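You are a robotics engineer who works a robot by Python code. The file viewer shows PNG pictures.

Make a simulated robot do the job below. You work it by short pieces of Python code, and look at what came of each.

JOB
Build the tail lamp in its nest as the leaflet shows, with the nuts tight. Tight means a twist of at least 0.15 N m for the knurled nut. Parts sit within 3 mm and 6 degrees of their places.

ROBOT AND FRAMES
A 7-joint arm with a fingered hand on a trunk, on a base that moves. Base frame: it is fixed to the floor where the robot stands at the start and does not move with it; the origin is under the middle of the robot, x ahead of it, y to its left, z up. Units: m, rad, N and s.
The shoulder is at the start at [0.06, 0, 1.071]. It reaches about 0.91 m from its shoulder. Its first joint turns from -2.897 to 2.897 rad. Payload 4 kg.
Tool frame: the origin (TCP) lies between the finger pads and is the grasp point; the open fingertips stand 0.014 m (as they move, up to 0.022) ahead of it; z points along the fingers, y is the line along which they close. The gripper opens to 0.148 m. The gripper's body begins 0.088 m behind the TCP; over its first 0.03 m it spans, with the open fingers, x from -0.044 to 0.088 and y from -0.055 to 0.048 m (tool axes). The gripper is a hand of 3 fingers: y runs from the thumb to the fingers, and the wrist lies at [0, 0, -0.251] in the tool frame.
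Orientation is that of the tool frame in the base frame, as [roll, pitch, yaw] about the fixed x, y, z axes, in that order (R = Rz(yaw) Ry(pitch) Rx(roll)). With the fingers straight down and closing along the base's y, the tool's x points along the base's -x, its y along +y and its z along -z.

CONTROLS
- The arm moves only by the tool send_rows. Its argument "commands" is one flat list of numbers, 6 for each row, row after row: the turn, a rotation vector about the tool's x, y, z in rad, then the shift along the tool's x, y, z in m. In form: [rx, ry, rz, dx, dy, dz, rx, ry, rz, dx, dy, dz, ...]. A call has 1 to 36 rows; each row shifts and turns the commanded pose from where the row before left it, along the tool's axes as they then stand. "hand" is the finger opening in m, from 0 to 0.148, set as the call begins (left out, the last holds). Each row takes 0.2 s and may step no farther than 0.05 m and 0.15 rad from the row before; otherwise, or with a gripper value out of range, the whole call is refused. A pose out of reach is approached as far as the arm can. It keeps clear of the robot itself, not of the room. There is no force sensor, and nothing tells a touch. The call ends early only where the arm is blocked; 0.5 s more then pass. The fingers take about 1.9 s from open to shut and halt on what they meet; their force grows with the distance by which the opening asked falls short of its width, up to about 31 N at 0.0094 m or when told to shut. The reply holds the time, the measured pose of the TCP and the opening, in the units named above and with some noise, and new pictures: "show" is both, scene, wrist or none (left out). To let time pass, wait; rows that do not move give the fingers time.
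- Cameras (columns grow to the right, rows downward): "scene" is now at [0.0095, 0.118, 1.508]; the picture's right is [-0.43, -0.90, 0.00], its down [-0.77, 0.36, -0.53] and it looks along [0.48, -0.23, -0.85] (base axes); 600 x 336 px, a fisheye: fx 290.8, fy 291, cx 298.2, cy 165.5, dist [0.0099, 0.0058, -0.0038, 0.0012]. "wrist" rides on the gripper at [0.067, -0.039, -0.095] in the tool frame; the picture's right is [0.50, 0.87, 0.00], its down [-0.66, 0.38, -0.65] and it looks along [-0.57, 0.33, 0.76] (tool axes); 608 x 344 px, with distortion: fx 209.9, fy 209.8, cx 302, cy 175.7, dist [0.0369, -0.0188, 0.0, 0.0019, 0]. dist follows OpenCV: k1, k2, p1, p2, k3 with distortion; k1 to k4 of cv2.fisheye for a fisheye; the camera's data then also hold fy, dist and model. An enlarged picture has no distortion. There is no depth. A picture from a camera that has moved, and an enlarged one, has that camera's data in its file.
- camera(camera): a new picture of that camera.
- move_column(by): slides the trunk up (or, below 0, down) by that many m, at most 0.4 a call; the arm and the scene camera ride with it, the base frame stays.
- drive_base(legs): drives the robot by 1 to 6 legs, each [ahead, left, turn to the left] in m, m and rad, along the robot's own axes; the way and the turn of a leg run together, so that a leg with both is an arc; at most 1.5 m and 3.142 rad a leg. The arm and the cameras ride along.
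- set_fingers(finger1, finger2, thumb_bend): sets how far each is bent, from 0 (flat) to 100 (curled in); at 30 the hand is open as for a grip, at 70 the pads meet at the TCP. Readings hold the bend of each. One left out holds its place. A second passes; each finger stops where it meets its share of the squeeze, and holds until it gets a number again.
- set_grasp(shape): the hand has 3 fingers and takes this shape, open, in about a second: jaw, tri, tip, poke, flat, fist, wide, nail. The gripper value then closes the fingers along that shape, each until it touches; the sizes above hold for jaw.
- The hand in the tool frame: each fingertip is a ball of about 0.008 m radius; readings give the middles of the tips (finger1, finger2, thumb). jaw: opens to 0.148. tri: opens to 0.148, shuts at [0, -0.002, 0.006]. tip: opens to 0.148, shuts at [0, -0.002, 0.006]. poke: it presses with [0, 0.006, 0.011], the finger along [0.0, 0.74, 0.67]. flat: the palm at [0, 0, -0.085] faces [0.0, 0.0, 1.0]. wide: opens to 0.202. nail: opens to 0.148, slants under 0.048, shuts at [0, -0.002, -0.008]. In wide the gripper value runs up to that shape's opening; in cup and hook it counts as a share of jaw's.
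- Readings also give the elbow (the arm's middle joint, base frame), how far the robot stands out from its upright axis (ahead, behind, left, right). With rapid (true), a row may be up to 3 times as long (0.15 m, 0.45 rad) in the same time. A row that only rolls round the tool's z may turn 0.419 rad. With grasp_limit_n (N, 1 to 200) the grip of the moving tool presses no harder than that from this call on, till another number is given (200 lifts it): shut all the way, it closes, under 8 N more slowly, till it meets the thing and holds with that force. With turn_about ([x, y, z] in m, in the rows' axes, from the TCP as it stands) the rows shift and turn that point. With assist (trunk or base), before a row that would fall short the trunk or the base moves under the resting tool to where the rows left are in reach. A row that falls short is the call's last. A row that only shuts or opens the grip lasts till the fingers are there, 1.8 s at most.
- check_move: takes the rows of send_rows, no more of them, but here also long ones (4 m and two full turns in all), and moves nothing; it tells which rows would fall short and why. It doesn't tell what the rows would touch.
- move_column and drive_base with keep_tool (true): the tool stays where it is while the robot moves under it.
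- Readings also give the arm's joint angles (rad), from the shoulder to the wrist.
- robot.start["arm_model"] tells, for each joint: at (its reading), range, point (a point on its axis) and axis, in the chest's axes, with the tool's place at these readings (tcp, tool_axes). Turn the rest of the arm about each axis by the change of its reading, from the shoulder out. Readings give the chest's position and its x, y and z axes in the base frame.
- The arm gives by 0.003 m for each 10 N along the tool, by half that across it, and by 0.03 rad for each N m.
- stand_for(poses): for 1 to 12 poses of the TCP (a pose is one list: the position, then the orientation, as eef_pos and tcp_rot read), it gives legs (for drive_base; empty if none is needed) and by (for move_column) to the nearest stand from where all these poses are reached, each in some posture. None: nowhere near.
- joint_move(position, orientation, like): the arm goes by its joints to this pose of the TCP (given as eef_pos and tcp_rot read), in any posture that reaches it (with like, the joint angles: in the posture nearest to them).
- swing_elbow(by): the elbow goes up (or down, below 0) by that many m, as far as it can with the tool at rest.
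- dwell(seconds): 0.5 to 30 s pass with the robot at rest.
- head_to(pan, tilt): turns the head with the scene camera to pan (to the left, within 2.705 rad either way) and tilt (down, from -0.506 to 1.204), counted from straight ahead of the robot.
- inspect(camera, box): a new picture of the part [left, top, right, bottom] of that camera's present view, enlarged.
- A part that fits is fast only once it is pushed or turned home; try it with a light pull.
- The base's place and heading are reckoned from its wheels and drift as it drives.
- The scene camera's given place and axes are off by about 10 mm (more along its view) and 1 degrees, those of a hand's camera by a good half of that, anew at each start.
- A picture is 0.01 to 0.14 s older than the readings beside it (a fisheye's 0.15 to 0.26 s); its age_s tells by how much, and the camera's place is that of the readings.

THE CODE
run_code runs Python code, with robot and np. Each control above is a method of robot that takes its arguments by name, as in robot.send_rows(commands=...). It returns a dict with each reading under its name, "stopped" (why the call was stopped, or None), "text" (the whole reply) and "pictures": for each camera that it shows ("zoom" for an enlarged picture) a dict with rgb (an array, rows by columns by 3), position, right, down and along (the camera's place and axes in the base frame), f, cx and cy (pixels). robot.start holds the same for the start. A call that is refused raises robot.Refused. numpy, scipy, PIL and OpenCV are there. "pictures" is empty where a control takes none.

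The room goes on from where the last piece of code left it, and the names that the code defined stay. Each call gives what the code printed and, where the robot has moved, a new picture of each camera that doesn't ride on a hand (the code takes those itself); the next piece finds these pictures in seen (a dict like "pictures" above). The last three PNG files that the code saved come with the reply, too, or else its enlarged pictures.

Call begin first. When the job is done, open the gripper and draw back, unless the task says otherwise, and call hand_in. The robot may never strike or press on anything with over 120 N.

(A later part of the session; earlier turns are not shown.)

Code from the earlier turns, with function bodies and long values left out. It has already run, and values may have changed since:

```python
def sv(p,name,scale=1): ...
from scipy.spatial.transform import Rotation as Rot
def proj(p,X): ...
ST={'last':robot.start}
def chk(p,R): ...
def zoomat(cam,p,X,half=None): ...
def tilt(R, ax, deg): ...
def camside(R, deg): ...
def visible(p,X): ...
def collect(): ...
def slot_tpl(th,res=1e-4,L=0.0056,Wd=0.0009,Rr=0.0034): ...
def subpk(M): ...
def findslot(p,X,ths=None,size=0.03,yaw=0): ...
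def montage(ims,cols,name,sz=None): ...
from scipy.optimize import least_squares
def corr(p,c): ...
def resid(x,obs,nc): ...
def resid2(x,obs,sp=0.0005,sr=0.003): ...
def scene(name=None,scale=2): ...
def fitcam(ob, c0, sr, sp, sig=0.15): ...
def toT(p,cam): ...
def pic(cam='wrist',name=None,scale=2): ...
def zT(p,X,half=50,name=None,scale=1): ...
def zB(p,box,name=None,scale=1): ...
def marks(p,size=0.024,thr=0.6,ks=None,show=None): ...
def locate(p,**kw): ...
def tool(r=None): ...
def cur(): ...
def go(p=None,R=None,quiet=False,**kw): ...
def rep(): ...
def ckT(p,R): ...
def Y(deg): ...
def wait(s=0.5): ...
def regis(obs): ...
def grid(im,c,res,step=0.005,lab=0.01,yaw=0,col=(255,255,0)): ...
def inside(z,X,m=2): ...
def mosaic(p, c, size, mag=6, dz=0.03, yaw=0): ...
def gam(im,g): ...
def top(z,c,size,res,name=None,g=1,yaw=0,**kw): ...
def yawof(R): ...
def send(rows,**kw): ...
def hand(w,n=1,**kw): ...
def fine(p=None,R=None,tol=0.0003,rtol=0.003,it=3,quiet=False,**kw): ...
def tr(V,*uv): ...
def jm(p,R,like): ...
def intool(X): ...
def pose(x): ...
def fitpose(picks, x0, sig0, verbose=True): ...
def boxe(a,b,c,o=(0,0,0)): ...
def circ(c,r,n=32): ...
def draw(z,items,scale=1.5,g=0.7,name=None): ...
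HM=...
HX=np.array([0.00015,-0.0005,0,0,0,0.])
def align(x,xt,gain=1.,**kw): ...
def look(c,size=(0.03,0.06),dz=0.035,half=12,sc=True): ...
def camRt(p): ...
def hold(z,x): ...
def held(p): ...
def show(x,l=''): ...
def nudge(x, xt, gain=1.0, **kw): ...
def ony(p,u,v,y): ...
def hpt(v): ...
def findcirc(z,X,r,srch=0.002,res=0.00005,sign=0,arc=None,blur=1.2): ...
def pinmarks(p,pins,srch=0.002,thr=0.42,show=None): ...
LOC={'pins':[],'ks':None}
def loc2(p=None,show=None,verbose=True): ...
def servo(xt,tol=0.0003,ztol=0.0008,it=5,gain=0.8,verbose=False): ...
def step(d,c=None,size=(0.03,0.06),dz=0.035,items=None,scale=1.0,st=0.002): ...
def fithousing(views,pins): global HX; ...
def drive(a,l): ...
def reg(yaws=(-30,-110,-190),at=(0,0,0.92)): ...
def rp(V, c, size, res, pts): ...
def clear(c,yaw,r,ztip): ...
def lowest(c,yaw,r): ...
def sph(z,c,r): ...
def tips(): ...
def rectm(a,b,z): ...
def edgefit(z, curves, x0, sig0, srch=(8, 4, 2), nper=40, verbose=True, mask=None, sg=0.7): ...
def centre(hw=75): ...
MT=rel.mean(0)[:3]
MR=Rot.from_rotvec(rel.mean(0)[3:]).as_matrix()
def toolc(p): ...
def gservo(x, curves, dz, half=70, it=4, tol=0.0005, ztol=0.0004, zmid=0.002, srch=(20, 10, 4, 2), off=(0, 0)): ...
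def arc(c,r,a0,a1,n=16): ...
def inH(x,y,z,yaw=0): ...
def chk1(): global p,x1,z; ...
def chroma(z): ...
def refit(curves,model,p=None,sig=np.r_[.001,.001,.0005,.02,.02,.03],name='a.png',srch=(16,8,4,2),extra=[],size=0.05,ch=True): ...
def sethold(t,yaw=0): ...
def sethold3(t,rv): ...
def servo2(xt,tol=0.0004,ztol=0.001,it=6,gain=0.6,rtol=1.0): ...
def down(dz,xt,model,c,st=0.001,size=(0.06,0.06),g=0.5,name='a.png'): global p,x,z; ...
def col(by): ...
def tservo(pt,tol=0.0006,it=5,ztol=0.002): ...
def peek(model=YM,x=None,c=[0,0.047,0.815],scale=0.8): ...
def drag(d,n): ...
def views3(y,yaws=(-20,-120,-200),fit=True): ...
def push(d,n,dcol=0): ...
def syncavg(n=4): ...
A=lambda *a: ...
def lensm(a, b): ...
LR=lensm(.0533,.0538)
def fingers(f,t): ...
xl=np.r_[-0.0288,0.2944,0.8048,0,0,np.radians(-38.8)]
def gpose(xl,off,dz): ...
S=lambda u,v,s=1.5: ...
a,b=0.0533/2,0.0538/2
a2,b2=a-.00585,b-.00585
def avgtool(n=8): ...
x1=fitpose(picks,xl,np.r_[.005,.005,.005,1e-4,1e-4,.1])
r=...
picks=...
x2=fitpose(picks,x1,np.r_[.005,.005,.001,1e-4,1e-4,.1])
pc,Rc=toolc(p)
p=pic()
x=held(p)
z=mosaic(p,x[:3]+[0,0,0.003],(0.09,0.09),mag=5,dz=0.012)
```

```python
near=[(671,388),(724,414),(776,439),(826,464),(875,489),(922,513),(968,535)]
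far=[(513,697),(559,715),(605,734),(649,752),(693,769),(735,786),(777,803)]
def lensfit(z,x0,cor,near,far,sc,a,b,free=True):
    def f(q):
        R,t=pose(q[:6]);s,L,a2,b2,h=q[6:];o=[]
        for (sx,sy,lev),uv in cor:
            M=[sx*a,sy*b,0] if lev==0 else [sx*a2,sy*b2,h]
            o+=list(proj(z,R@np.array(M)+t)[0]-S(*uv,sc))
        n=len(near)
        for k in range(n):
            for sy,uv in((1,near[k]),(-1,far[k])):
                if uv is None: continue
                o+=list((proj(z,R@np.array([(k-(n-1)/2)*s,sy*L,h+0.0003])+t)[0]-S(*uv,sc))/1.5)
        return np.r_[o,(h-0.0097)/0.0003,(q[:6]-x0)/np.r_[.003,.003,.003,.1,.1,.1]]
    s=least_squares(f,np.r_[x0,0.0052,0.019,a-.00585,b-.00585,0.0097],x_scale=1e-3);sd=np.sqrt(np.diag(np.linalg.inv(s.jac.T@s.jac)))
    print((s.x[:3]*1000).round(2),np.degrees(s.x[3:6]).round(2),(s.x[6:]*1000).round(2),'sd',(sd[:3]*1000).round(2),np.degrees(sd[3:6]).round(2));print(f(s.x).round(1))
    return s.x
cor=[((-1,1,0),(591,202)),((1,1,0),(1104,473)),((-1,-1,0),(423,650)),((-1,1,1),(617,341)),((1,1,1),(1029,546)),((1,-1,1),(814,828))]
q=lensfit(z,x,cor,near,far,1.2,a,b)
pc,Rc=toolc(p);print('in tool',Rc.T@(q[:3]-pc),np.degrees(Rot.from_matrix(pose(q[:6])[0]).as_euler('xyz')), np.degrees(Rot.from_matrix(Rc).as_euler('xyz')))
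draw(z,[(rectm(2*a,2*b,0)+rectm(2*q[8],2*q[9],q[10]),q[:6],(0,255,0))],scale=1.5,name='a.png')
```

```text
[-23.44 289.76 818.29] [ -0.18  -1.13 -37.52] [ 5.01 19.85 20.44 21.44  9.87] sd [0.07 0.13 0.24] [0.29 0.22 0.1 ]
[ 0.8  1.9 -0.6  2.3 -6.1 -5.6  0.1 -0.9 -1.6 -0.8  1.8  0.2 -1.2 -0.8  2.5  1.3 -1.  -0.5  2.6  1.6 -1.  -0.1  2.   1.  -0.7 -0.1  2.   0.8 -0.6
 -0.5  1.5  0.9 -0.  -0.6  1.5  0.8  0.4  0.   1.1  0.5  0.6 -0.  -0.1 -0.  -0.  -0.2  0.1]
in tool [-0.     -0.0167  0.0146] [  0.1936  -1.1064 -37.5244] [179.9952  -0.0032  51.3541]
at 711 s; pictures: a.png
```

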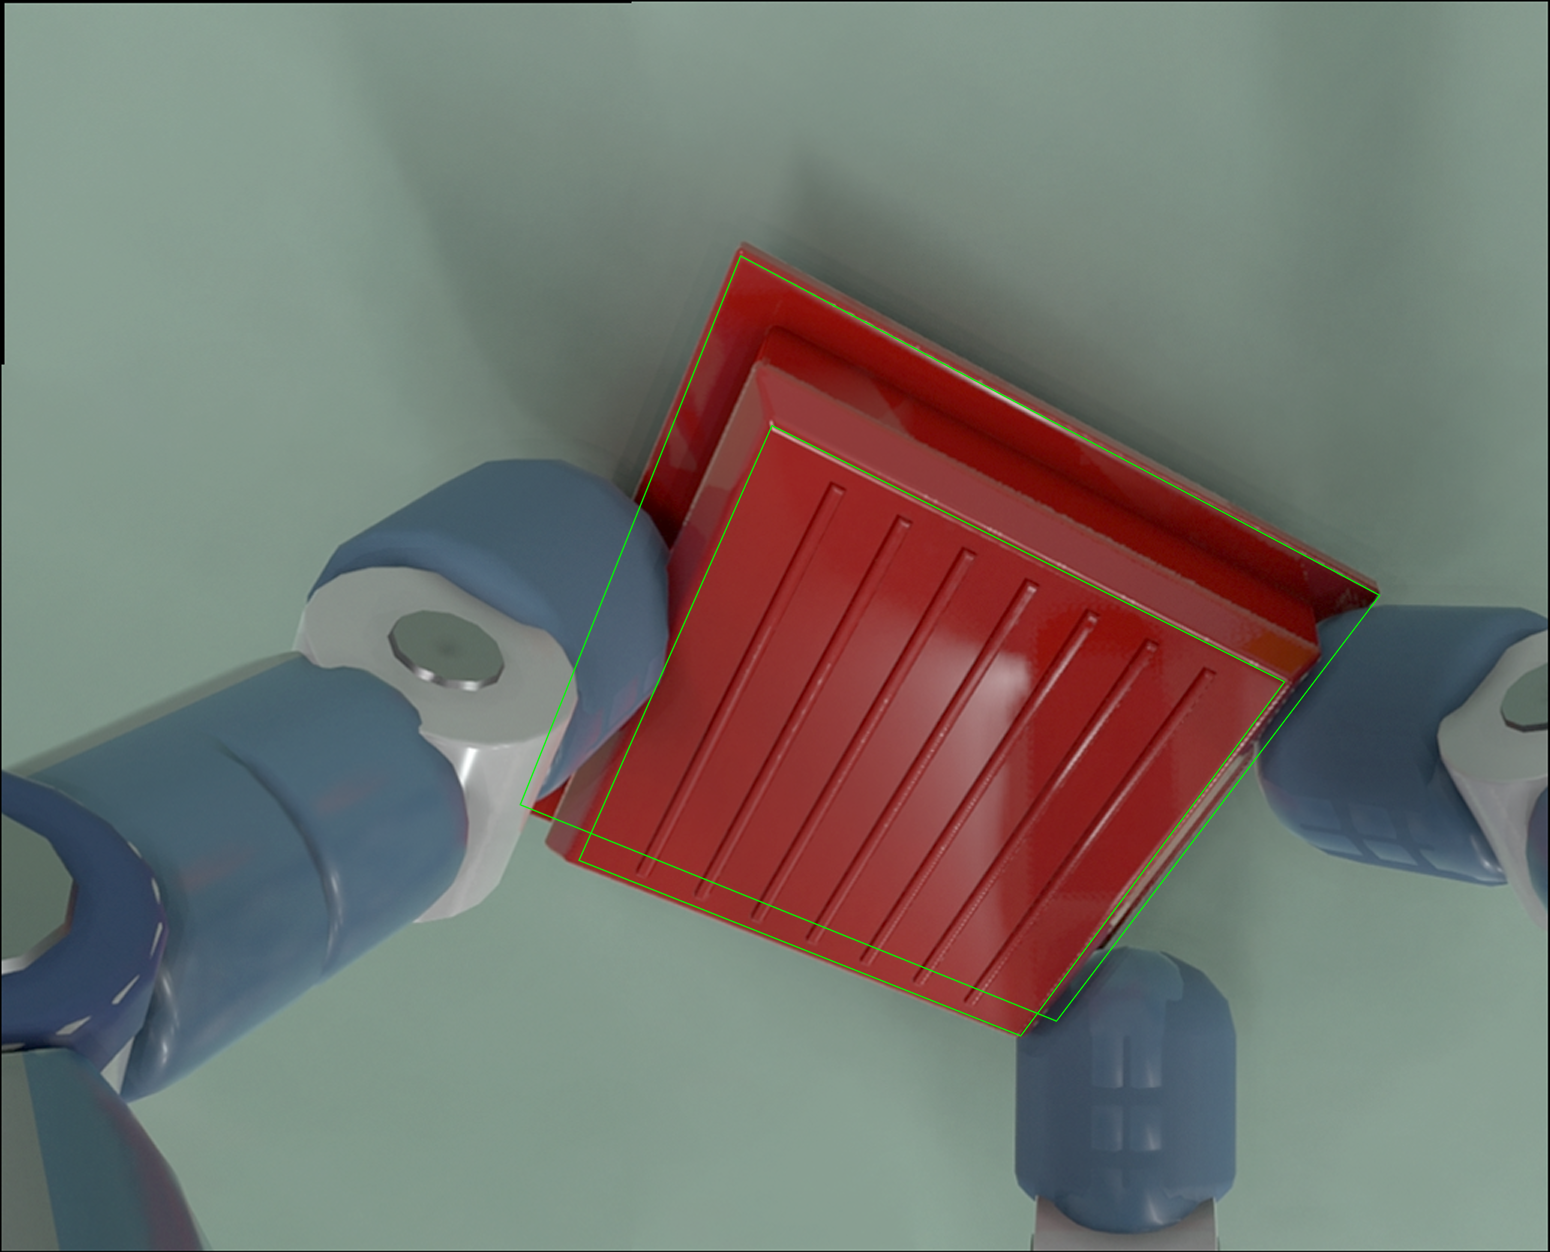

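```python
cor=[((-1,1,0),(591,202)),((1,1,0),(1104,473)),((-1,1,1),(617,341)),((1,1,1),(1029,546)),((1,-1,1),(814,828))]
q=lensfit(z,x,cor,near,far,1.2,a,b);hold(z,q[:6]);QR=q.copy()
LR2=rectm(2*a,2*b,0)+rectm(2*a,2*b,-.0015)+rectm(2*q[8],2*q[9],q[10])
print('in tool',Rc.T@(q[:3]-pc))
go(cur()[0]+[0,0,0.06],step=0.012)
go([0.016,0.0,0.895],Y(-91),step=0.025,rstep=0.08)
go([0.016,0.0,0.872],step=0.01);wait(0.6)
print(LOC)
p=pic('wrist','w.png')
x=held(p);print(x[:3],np.degrees(x[3:]),ST['last']['trunk travel left (down, up)'] if 'trunk travel left (down, up)' in ST['last'] else ST['last'].keys())
```

```text
[-23.55 290.4  819.03] [  0.15   0.18 -38.22] [ 5.   19.67 20.52 21.28  9.79] sd [0.07 0.17 0.43] [0.49 0.5  0.18]
[ 0.1 -1.1 -0.9  1.4 -0.1 -1.1 -0.5 -0.1  0.2 -1.3 -0.6 -0.2  0.5  1.  -0.3  0.1  0.7  1.2 -0.3  0.5  0.4  0.5  0.   0.5  0.5  0.2  0.1  0.1  0.1
  0.1  0.5 -0.1  0.2 -0.1  0.7  0.4 -0.3 -0.6  0.3 -0.1  0.1  0.2  0.   0.  -0.1]
in tool [ 0.0004 -0.0171  0.0138]
t 712.3 T [-0.0131  0.2781  0.8913] err [-0.7 -0.9 -0.2] rot [-1.  2.  2.] w 0.0458 bend [62.0, 62.0, 50.0] j7 1.342
t 715.3 T [ 0.0159 -0.002   0.8985] err [-0.1 -2.   3.5] rot [-2. -1. -4.] w 0.046 bend [62.0, 62.0, 50.0] j7 0.131
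t 716.3 T [ 0.0154 -0.0012  0.8729] err [-0.6 -1.2  0.9] rot [-4.  1. -6.] w 0.046 bend [62.0, 62.0, 50.0] j7 0.162
{'pins': ['Ln', 'Lf', 'Mn', 'Mf', 'SL'], 'ks': ['nBL', 'nBR', 'nFL', 'nFR']}
[-0.0014  0.0016  0.8589] [ 0.0115  0.203  -0.7026] [-0.562, 0.028]
at 717 s; pictures: scene, w.png
```

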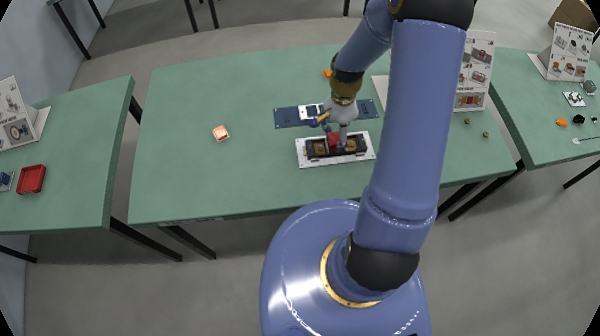

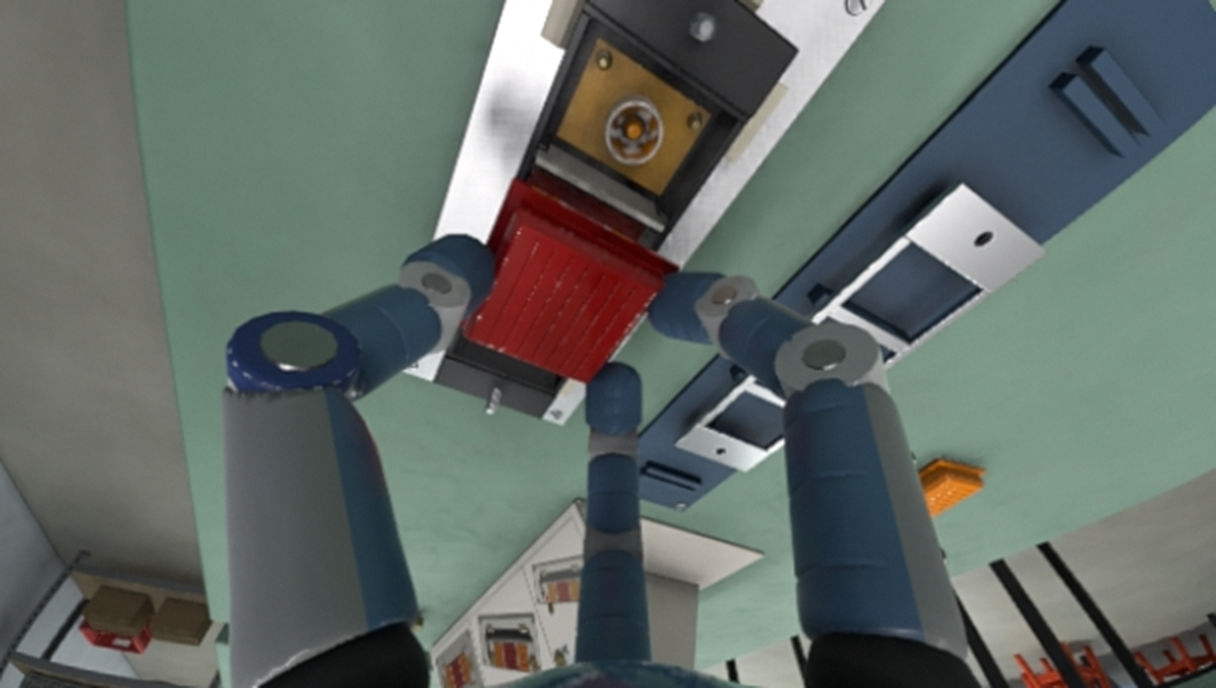

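```python
print(HX)
LOC={'pins':['Ln','Lf','SL','SR'],'ks':['nBL','nBR','nFL','nFR']}
p=loc2(show='b.png')
x=held(p);print(x[:3],np.degrees(x[3:]))
z=mosaic(p,[0,0.01,0.83],(0.17,0.07),mag=4,dz=0.035)
draw(z,[(HM,HX,(0,255,255)),(LR2,x,(0,255,0))],scale=1.3,name='a.png')
```

```text
[-0.0004 -0.0002  0.     -0.      0.     -0.0019]
  marks ['nBR', 'Ln', 'Lf', 'SR'] corr [-5.6 -0.7  0.3  0.3 -1.8 -0.7] res [0.19 0.24 0.27 0.1 ]
[-0.0018  0.0028  0.8587] [-0.277   0.0634 -0.7406]
at 717 s; pictures: b.png, a.png
```

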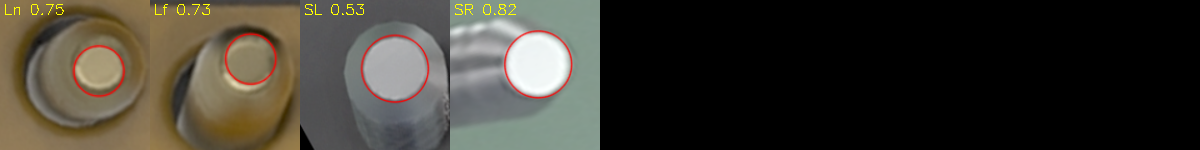

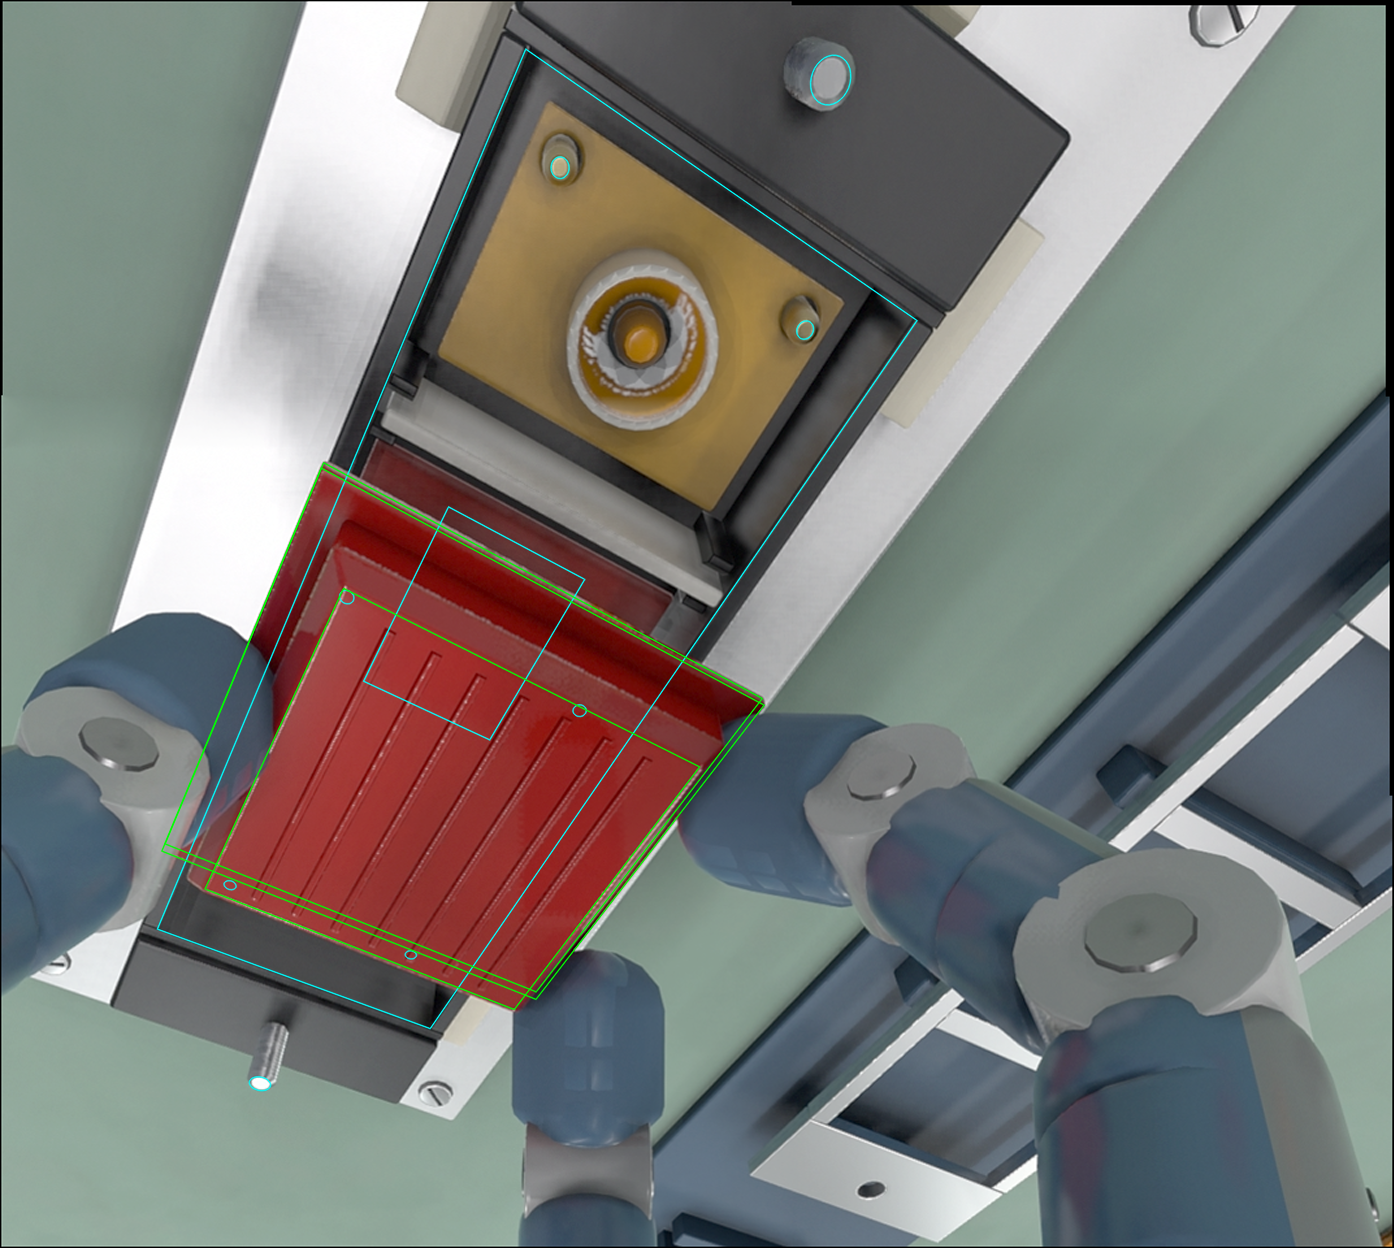

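```python
xt=inH(0,0,0.8308+0.009)
go(cur()[0]+np.r_[(xt-x)[:2],-0.012],Y(-90.4),step=0.004);wait(0.6)
p,x=servo2(xt,tol=0.0003,ztol=0.002)
z=mosaic(p,[0,0.01,0.83],(0.12,0.07),mag=5,dz=0.02)
draw(z,[(HM,HX,(0,255,255)),(LR2,x,(0,255,0))],scale=1.1,name='a.png')
```

```text
t 718.1 T [ 0.0178 -0.0039  0.8603] err [ 0.4 -0.9  0.3] rot [ 7.  1. -7.] w 0.046 bend [62.0, 62.0, 50.0] j7 0.145
  to go [ 0.06  0.14 -6.74] [-0.11 -0.06  0.14]
  to go [-0.11  0.16 -0.6 ] [-0.14  0.03  0.09]
at 720 s; pictures: scene, a.png
```

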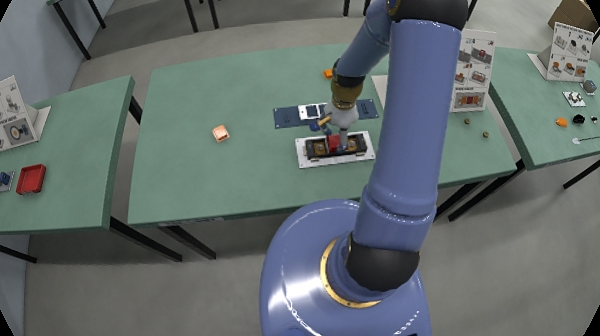

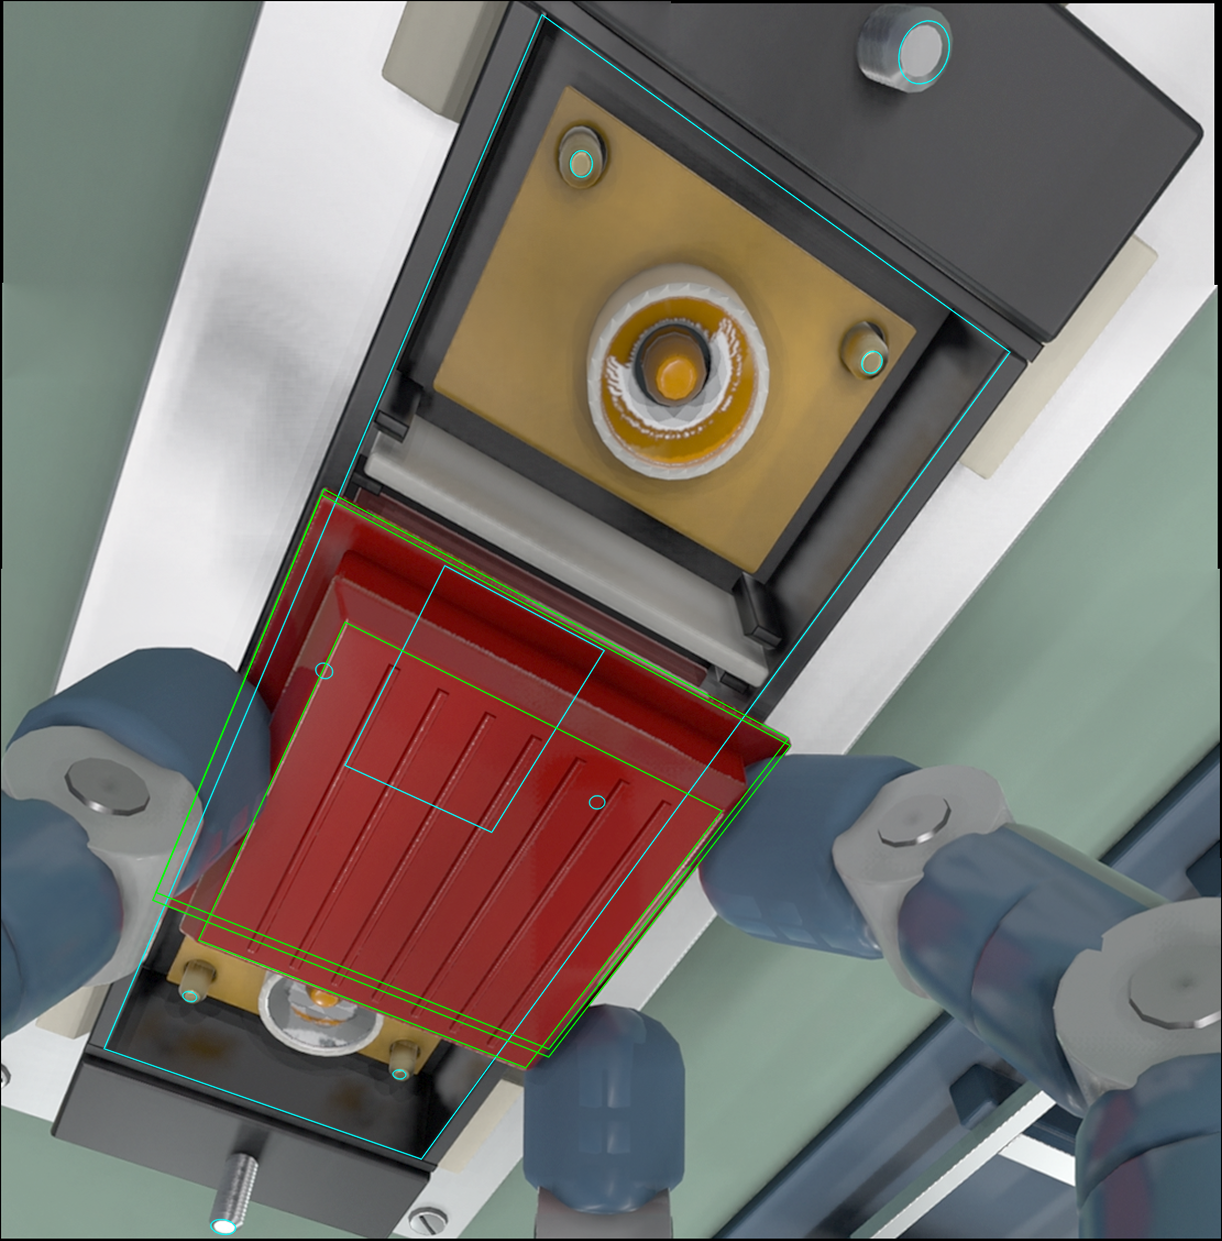

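```python
LOC={'pins':['Ln','Lf','SL','SR','Rn','Rf'],'ks':['nBL','nBR','nFL','nFR']}
LRc=[[[-a,b,-.0015],[a,b,-.0015]],[[-a,b,0],[-a,b-0.015,0]],[[-q[8],q[9],q[10]],[q[8],q[9],q[10]]],[[-q[8],-q[9],q[10]],[q[8]-0.003,-q[9],q[10]]]]
def chk(tag=''):
    p=loc2(verbose=False);x=held(p);print(tag,((x[:3]-inH(0,0,0)[:3])*1000).round(2),np.degrees(x[3:]).round(2),ST['last']['fingertips']);return p,x
for dz in(-0.005,-0.003):
    col(dz);p,x=chk(dz)
z=mosaic(p,[0,0.01,0.83],(0.10,0.07),mag=5,dz=0.015)
draw(z,[(HM[:1],HX,(0,255,255)),(LR2,x,(0,255,0))],scale=1.1,name='a.png')
```

```text
-0.005 [  0.11  -0.06 835.1 ] [ 0.13 -0.01 -0.23] [[0.0173, 0.0131, 0.006], [-0.0177, 0.0131, 0.0068], [0.0003, -0.0452, 0.0059]]
-0.003 [  0.16   0.01 832.21] [ 0.06  0.09 -0.28] [[0.0173, 0.0131, 0.006], [-0.0177, 0.0131, 0.0068], [0.0002, -0.046, 0.0067]]
at 722 s; pictures: scene, a.png
```

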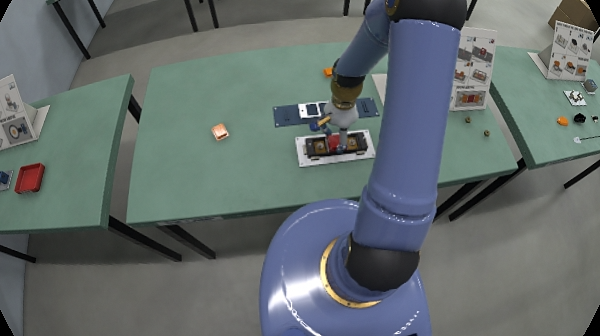

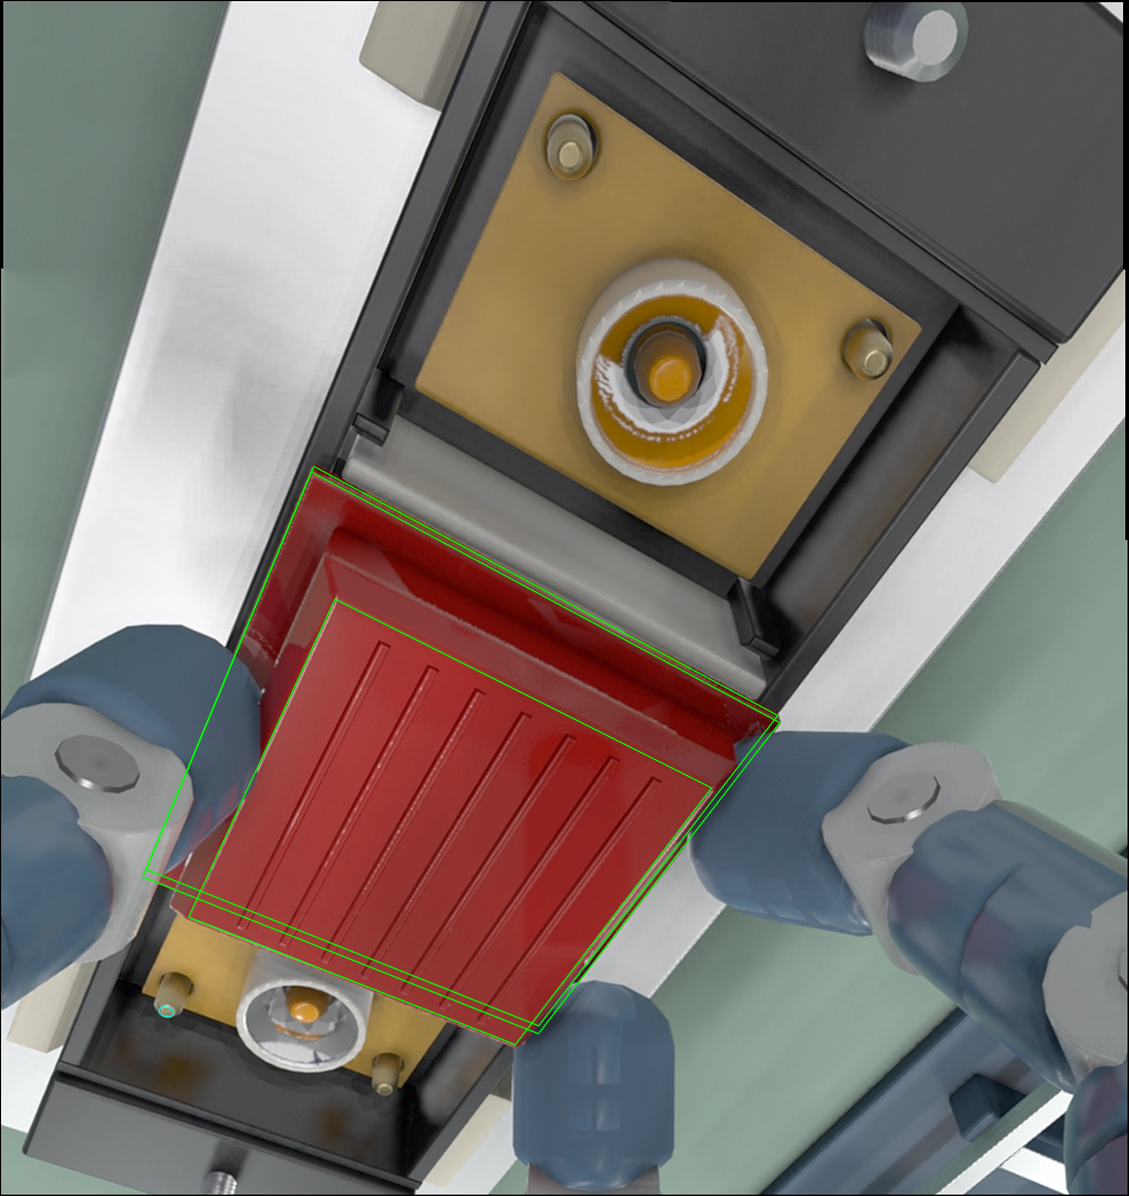

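```python
for dz in(-0.0012,-0.0008):
    col(dz);p,x=chk(dz)
z=mosaic(p,[0,0.01,0.83],(0.10,0.07),mag=5,dz=0.015)
draw(z,[(LR2,x,(0,255,0))],scale=1.1,name='a.png')
```

```text
-0.0012 [  0.33  -0.1  831.9 ] [-0.01 -0.02 -0.27] [[0.0183, 0.0118, 0.006], [-0.0173, 0.0137, 0.0057], [0.0002, -0.046, 0.0067]]
-0.0008 [  0.2   -0.18 831.86] [-0.05 -0.14 -0.27] [[0.0183, 0.0124, 0.0077], [-0.0182, 0.0127, 0.0071], [0.0002, -0.046, 0.0067]]
at 725 s; pictures: scene, a.png
```

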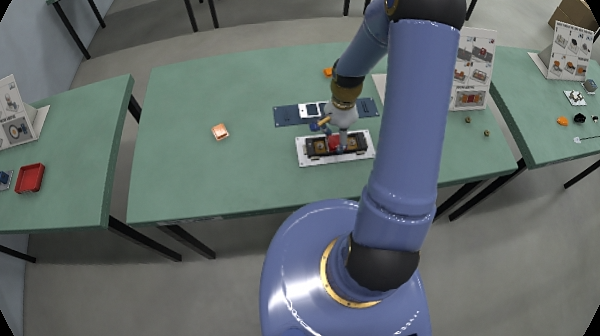

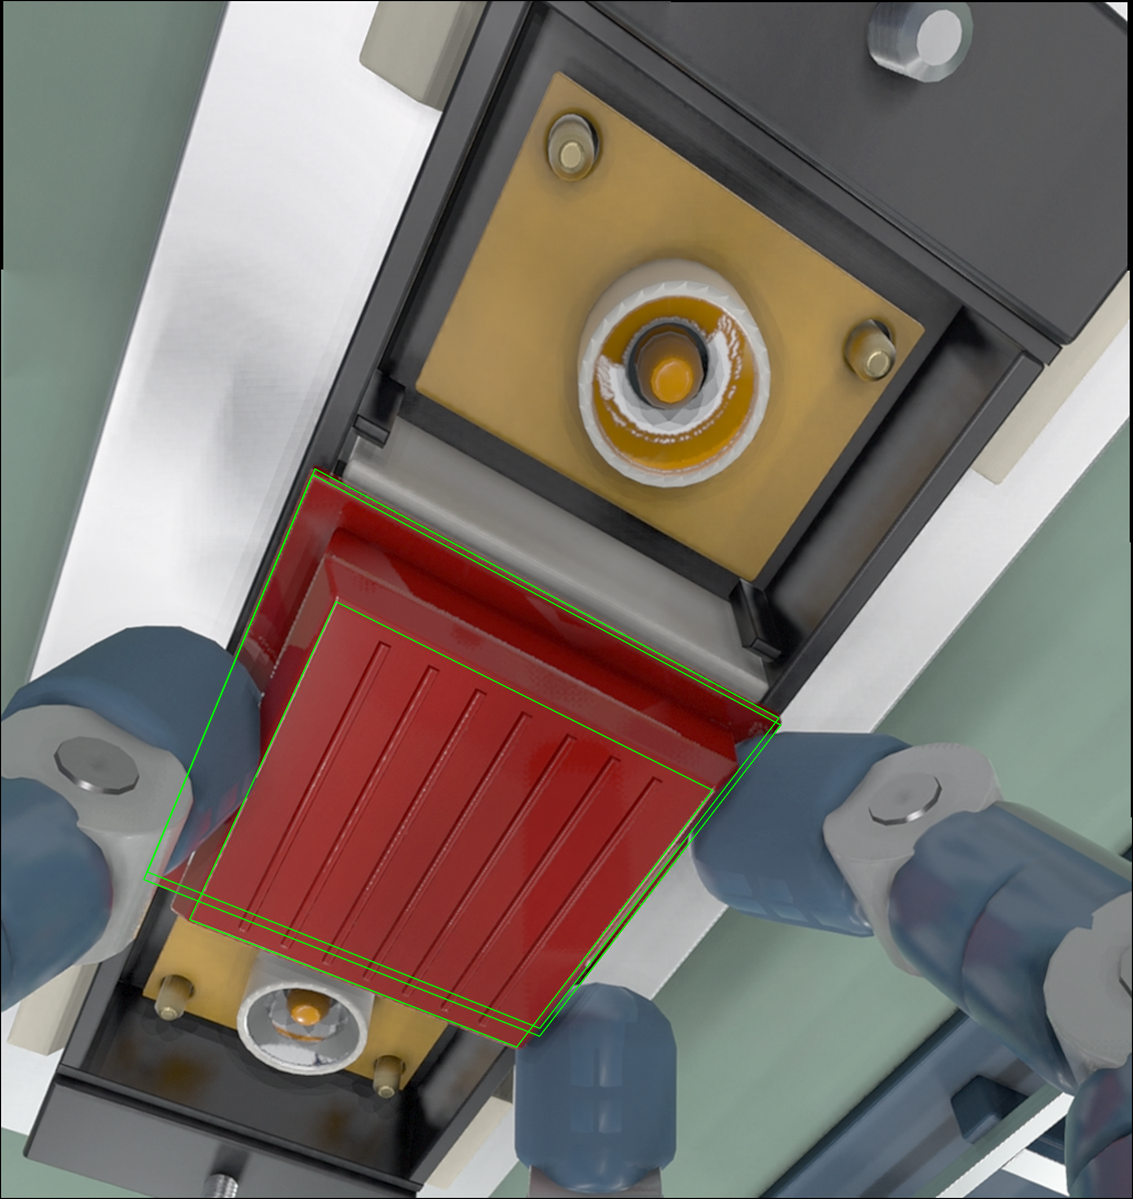

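```python
col(0.0012)
r=robot.set_fingers(thumb_bend=45);ST['last']=r;wait(0.5)
r=robot.set_fingers(finger1=59,finger2=59);ST['last']=r;r=wait(0.6);print(r['bend'],r['fingertips'])
col(0.012)
p=loc2();xs=inH(0,0,0.8308)
z=mosaic(p,[0,0.0,0.83],(0.10,0.07),mag=5,dz=0.015)
draw(z,[(LR2,xs,(0,255,0))],scale=1.3,name='a.png')
```

```text
[60.0, 61.0, 45.0] [[0.0224, 0.0133, 0.0056], [-0.0208, 0.0149, 0.0062], [-0.0001, -0.0546, 0.0068]]
  marks ['nBR', 'nFR', 'Ln', 'Lf', 'SL', 'SR', 'Rn', 'Rf'] corr [-4.2 -0.9  0.2  2.2 -2.4 -0.5] res [0.34 0.5  0.2  0.24 0.11 0.15 0.18 0.28]
at 730 s; pictures: scene, a.png
```

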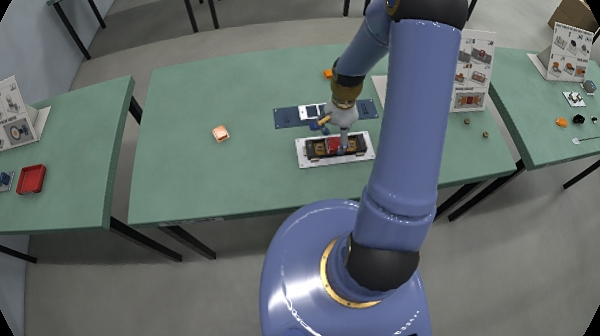

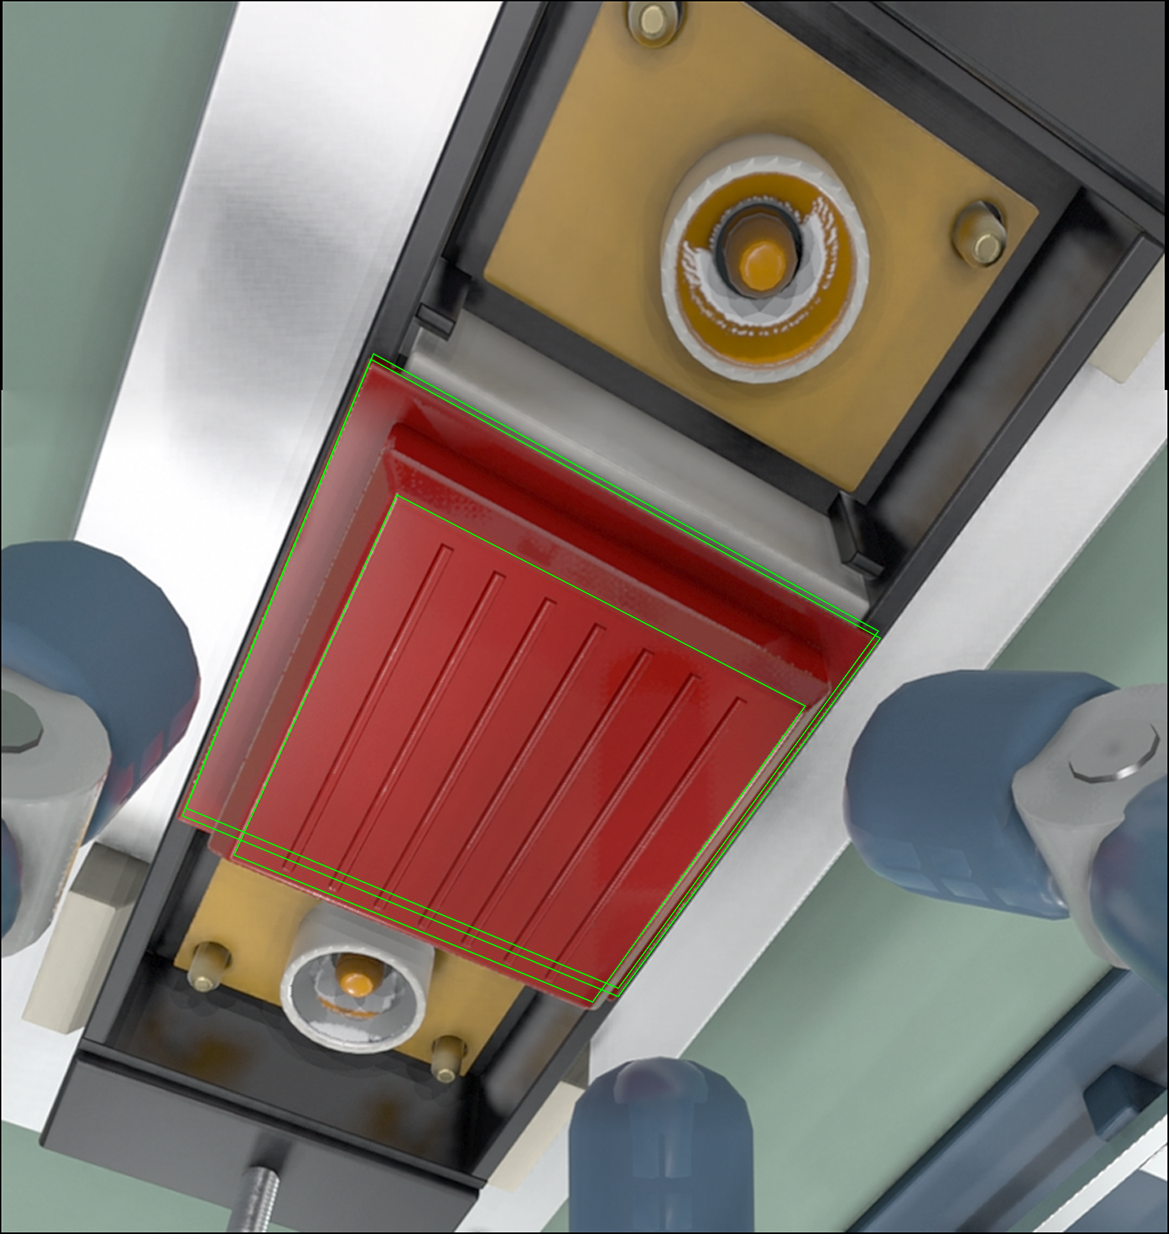

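```python
V=[z]
go([0.0,0.0,0.885],step=0.015)
r=robot.set_grasp(shape='jaw');ST['last']=r;wait(0.5)
ims=[]
for yaw,pos in((-160,[-0.02,0.0,0.875]),(-10,[0.02,0.0,0.875])):
    go(pos,Y(yaw),rstep=0.2 if False else 0.14);wait(0.6)
    p=loc2();z=mosaic(p,[0,0.0,0.83],(0.08,0.075),mag=5,dz=0.012);V.append(z)
    draw(z,[(LR2,xs,(0,255,0))],scale=1.3,name='v%d.png'%len(V))
```

```text
t 731.4 T [-0.0023 -0.0016  0.8854] err [-2.3 -1.6  0.4] rot [ 4. -2. -5.] w 0.0575 bend [59.0, 59.0, 45.0] j7 0.117
t 735.0 T [-0.0212 -0.0014  0.8748] err [-1.2 -1.4 -0.2] rot [ 3. -1. -5.] w 0.1482 bend [30.0, 30.0, 30.0] j7 1.019
  marks ['nBR', 'nFL', 'nFR', 'Ln', 'Lf', 'SL', 'Rn', 'Rf'] corr [-0.8 -0.1  2.  -1.4 -1.6 -0.3] res [0.27 0.17 0.32 0.08 0.07 0.09 0.14 0.39]
t 739.8 T [ 0.0199 -0.0016  0.875 ] err [-0.1 -1.6  0. ] rot [ 7.  5. -2.] w 0.1482 bend [30.0, 30.0, 30.0] j7 -0.955
  marks ['nBL', 'Ln', 'Lf', 'SR', 'Rn', 'Rf'] corr [ 1.7  1.6  2.6  0.9 -0.1 -1. ] res [0.03 0.08 0.11 0.17 0.21 0.43]
at 740 s; pictures: scene, v2.png, v3.png
```

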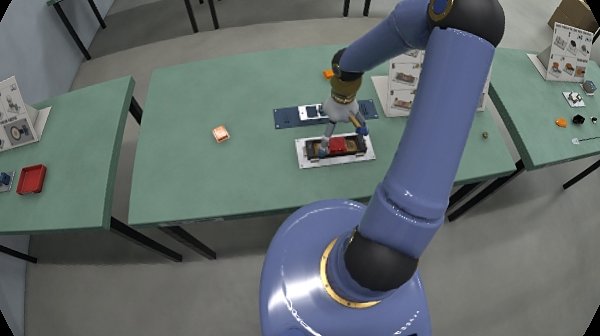

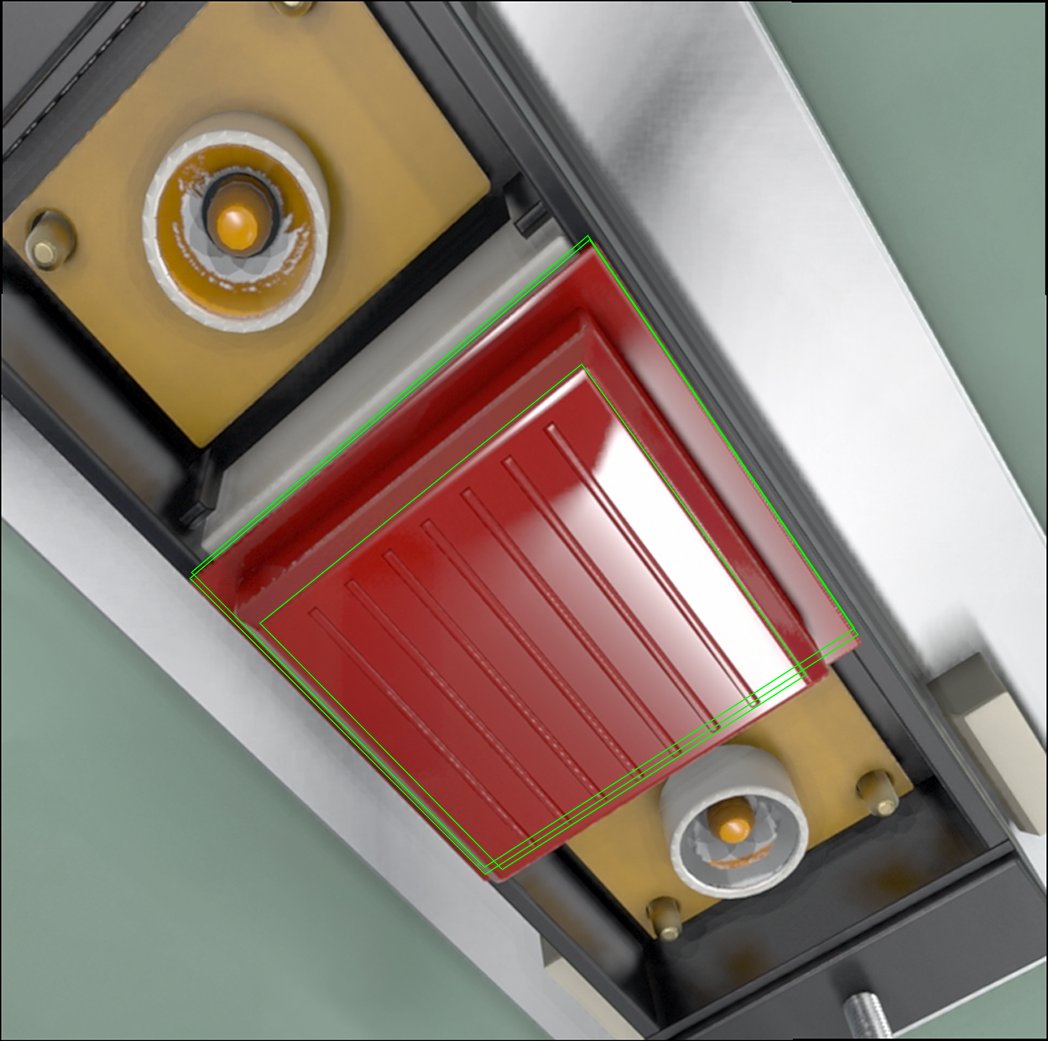

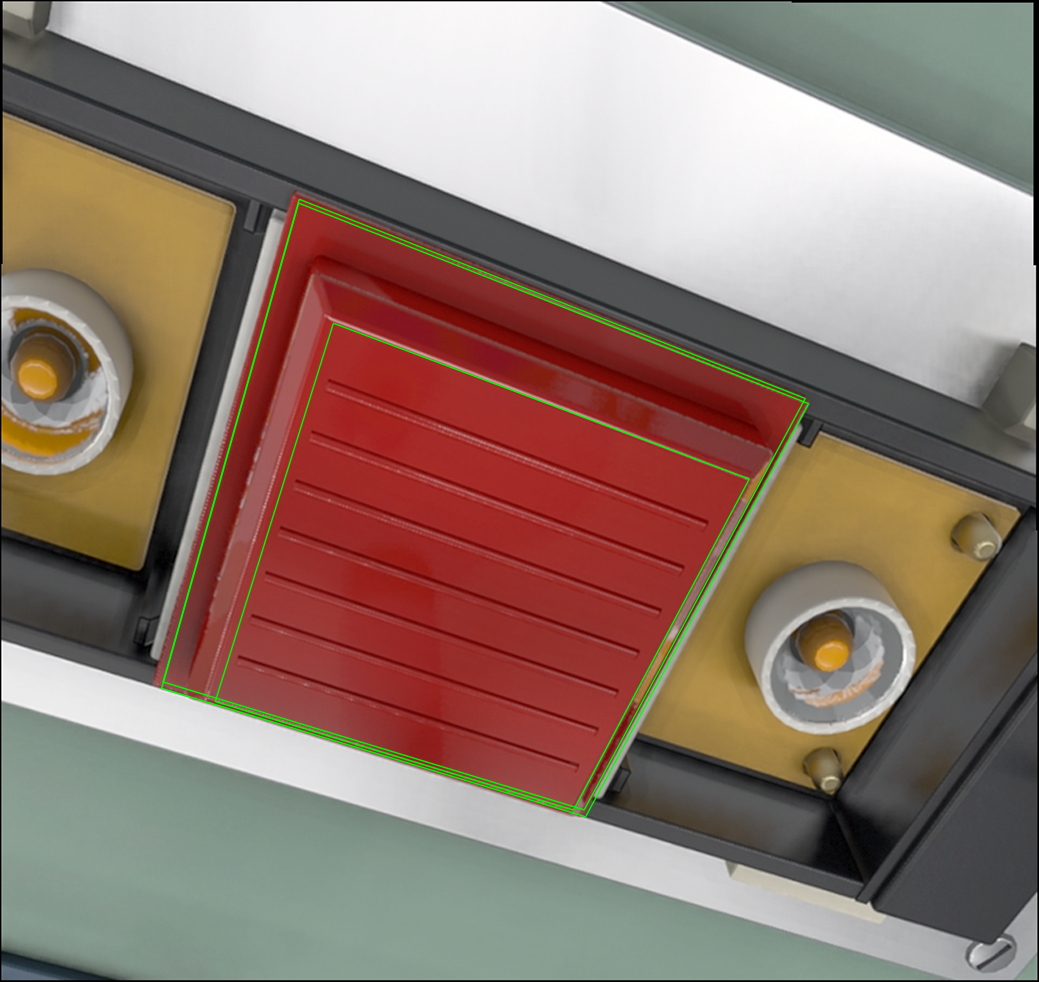

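```python
def cpicks(z,cs,sc,a,b,h=0,sg=1): return [(z,[sx*a,sy*b,h],S(u,v,sc),sg) for (sx,sy,u,v) in cs]
pk=cpicks(V[0],[(-1,1,371,362),(1,1,877,637),(-1,-1,180,819),(1,-1,616,999)],1.3,a,b)+cpicks(V[1],[(1,1,594,248),(-1,1,194,580),(1,-1,861,642),(-1,-1,490,880)],1.3,a,b)+cpicks(V[2],[(-1,-1,295,197),(-1,1,805,403),(1,-1,155,686),(1,1,583,816)],1.3,a,b)
XRL=fitpose(pk,xs,np.r_[.005,.005,.005,.1,.1,.1]);print(xs)
go([0.02,0.0,0.90],quiet=True)
go([0.11,0.30,0.90],Y(-60));wait(0.6)
p=pic('wrist','w.png')
z=mosaic(p,[0.11,0.343,0.805],(0.09,0.09),mag=5,dz=0.012);sv(z,'a.png',1.3)
```

```text
pos [ -0.49  -0.7  830.9 ] rot deg [-0.49 -0.04 -0.27] sd [0.04 0.05 0.09] [0.18 0.19 0.07] res [-1.5  0.6 -0.5  3.8 -1.   0.2 -1.3  1.3 -1.  -3.1 -1.1 -0.  -1.3 -1.6 -3.1 -1.7 -0.8  2.3 -0.7 -1.3  0.9  0.7 -1.7 -1.2]
[-0.0004 -0.0002  0.8308  0.      0.     -0.0019]
t 743.3 T [0.1121 0.2968 0.9008] err [ 2.1 -3.2  0.8] rot [ 3.  1. -2.] w 0.1482 bend [30.0, 30.0, 30.0] j7 0.239
at 744 s; pictures: scene, w.png, a.png
```

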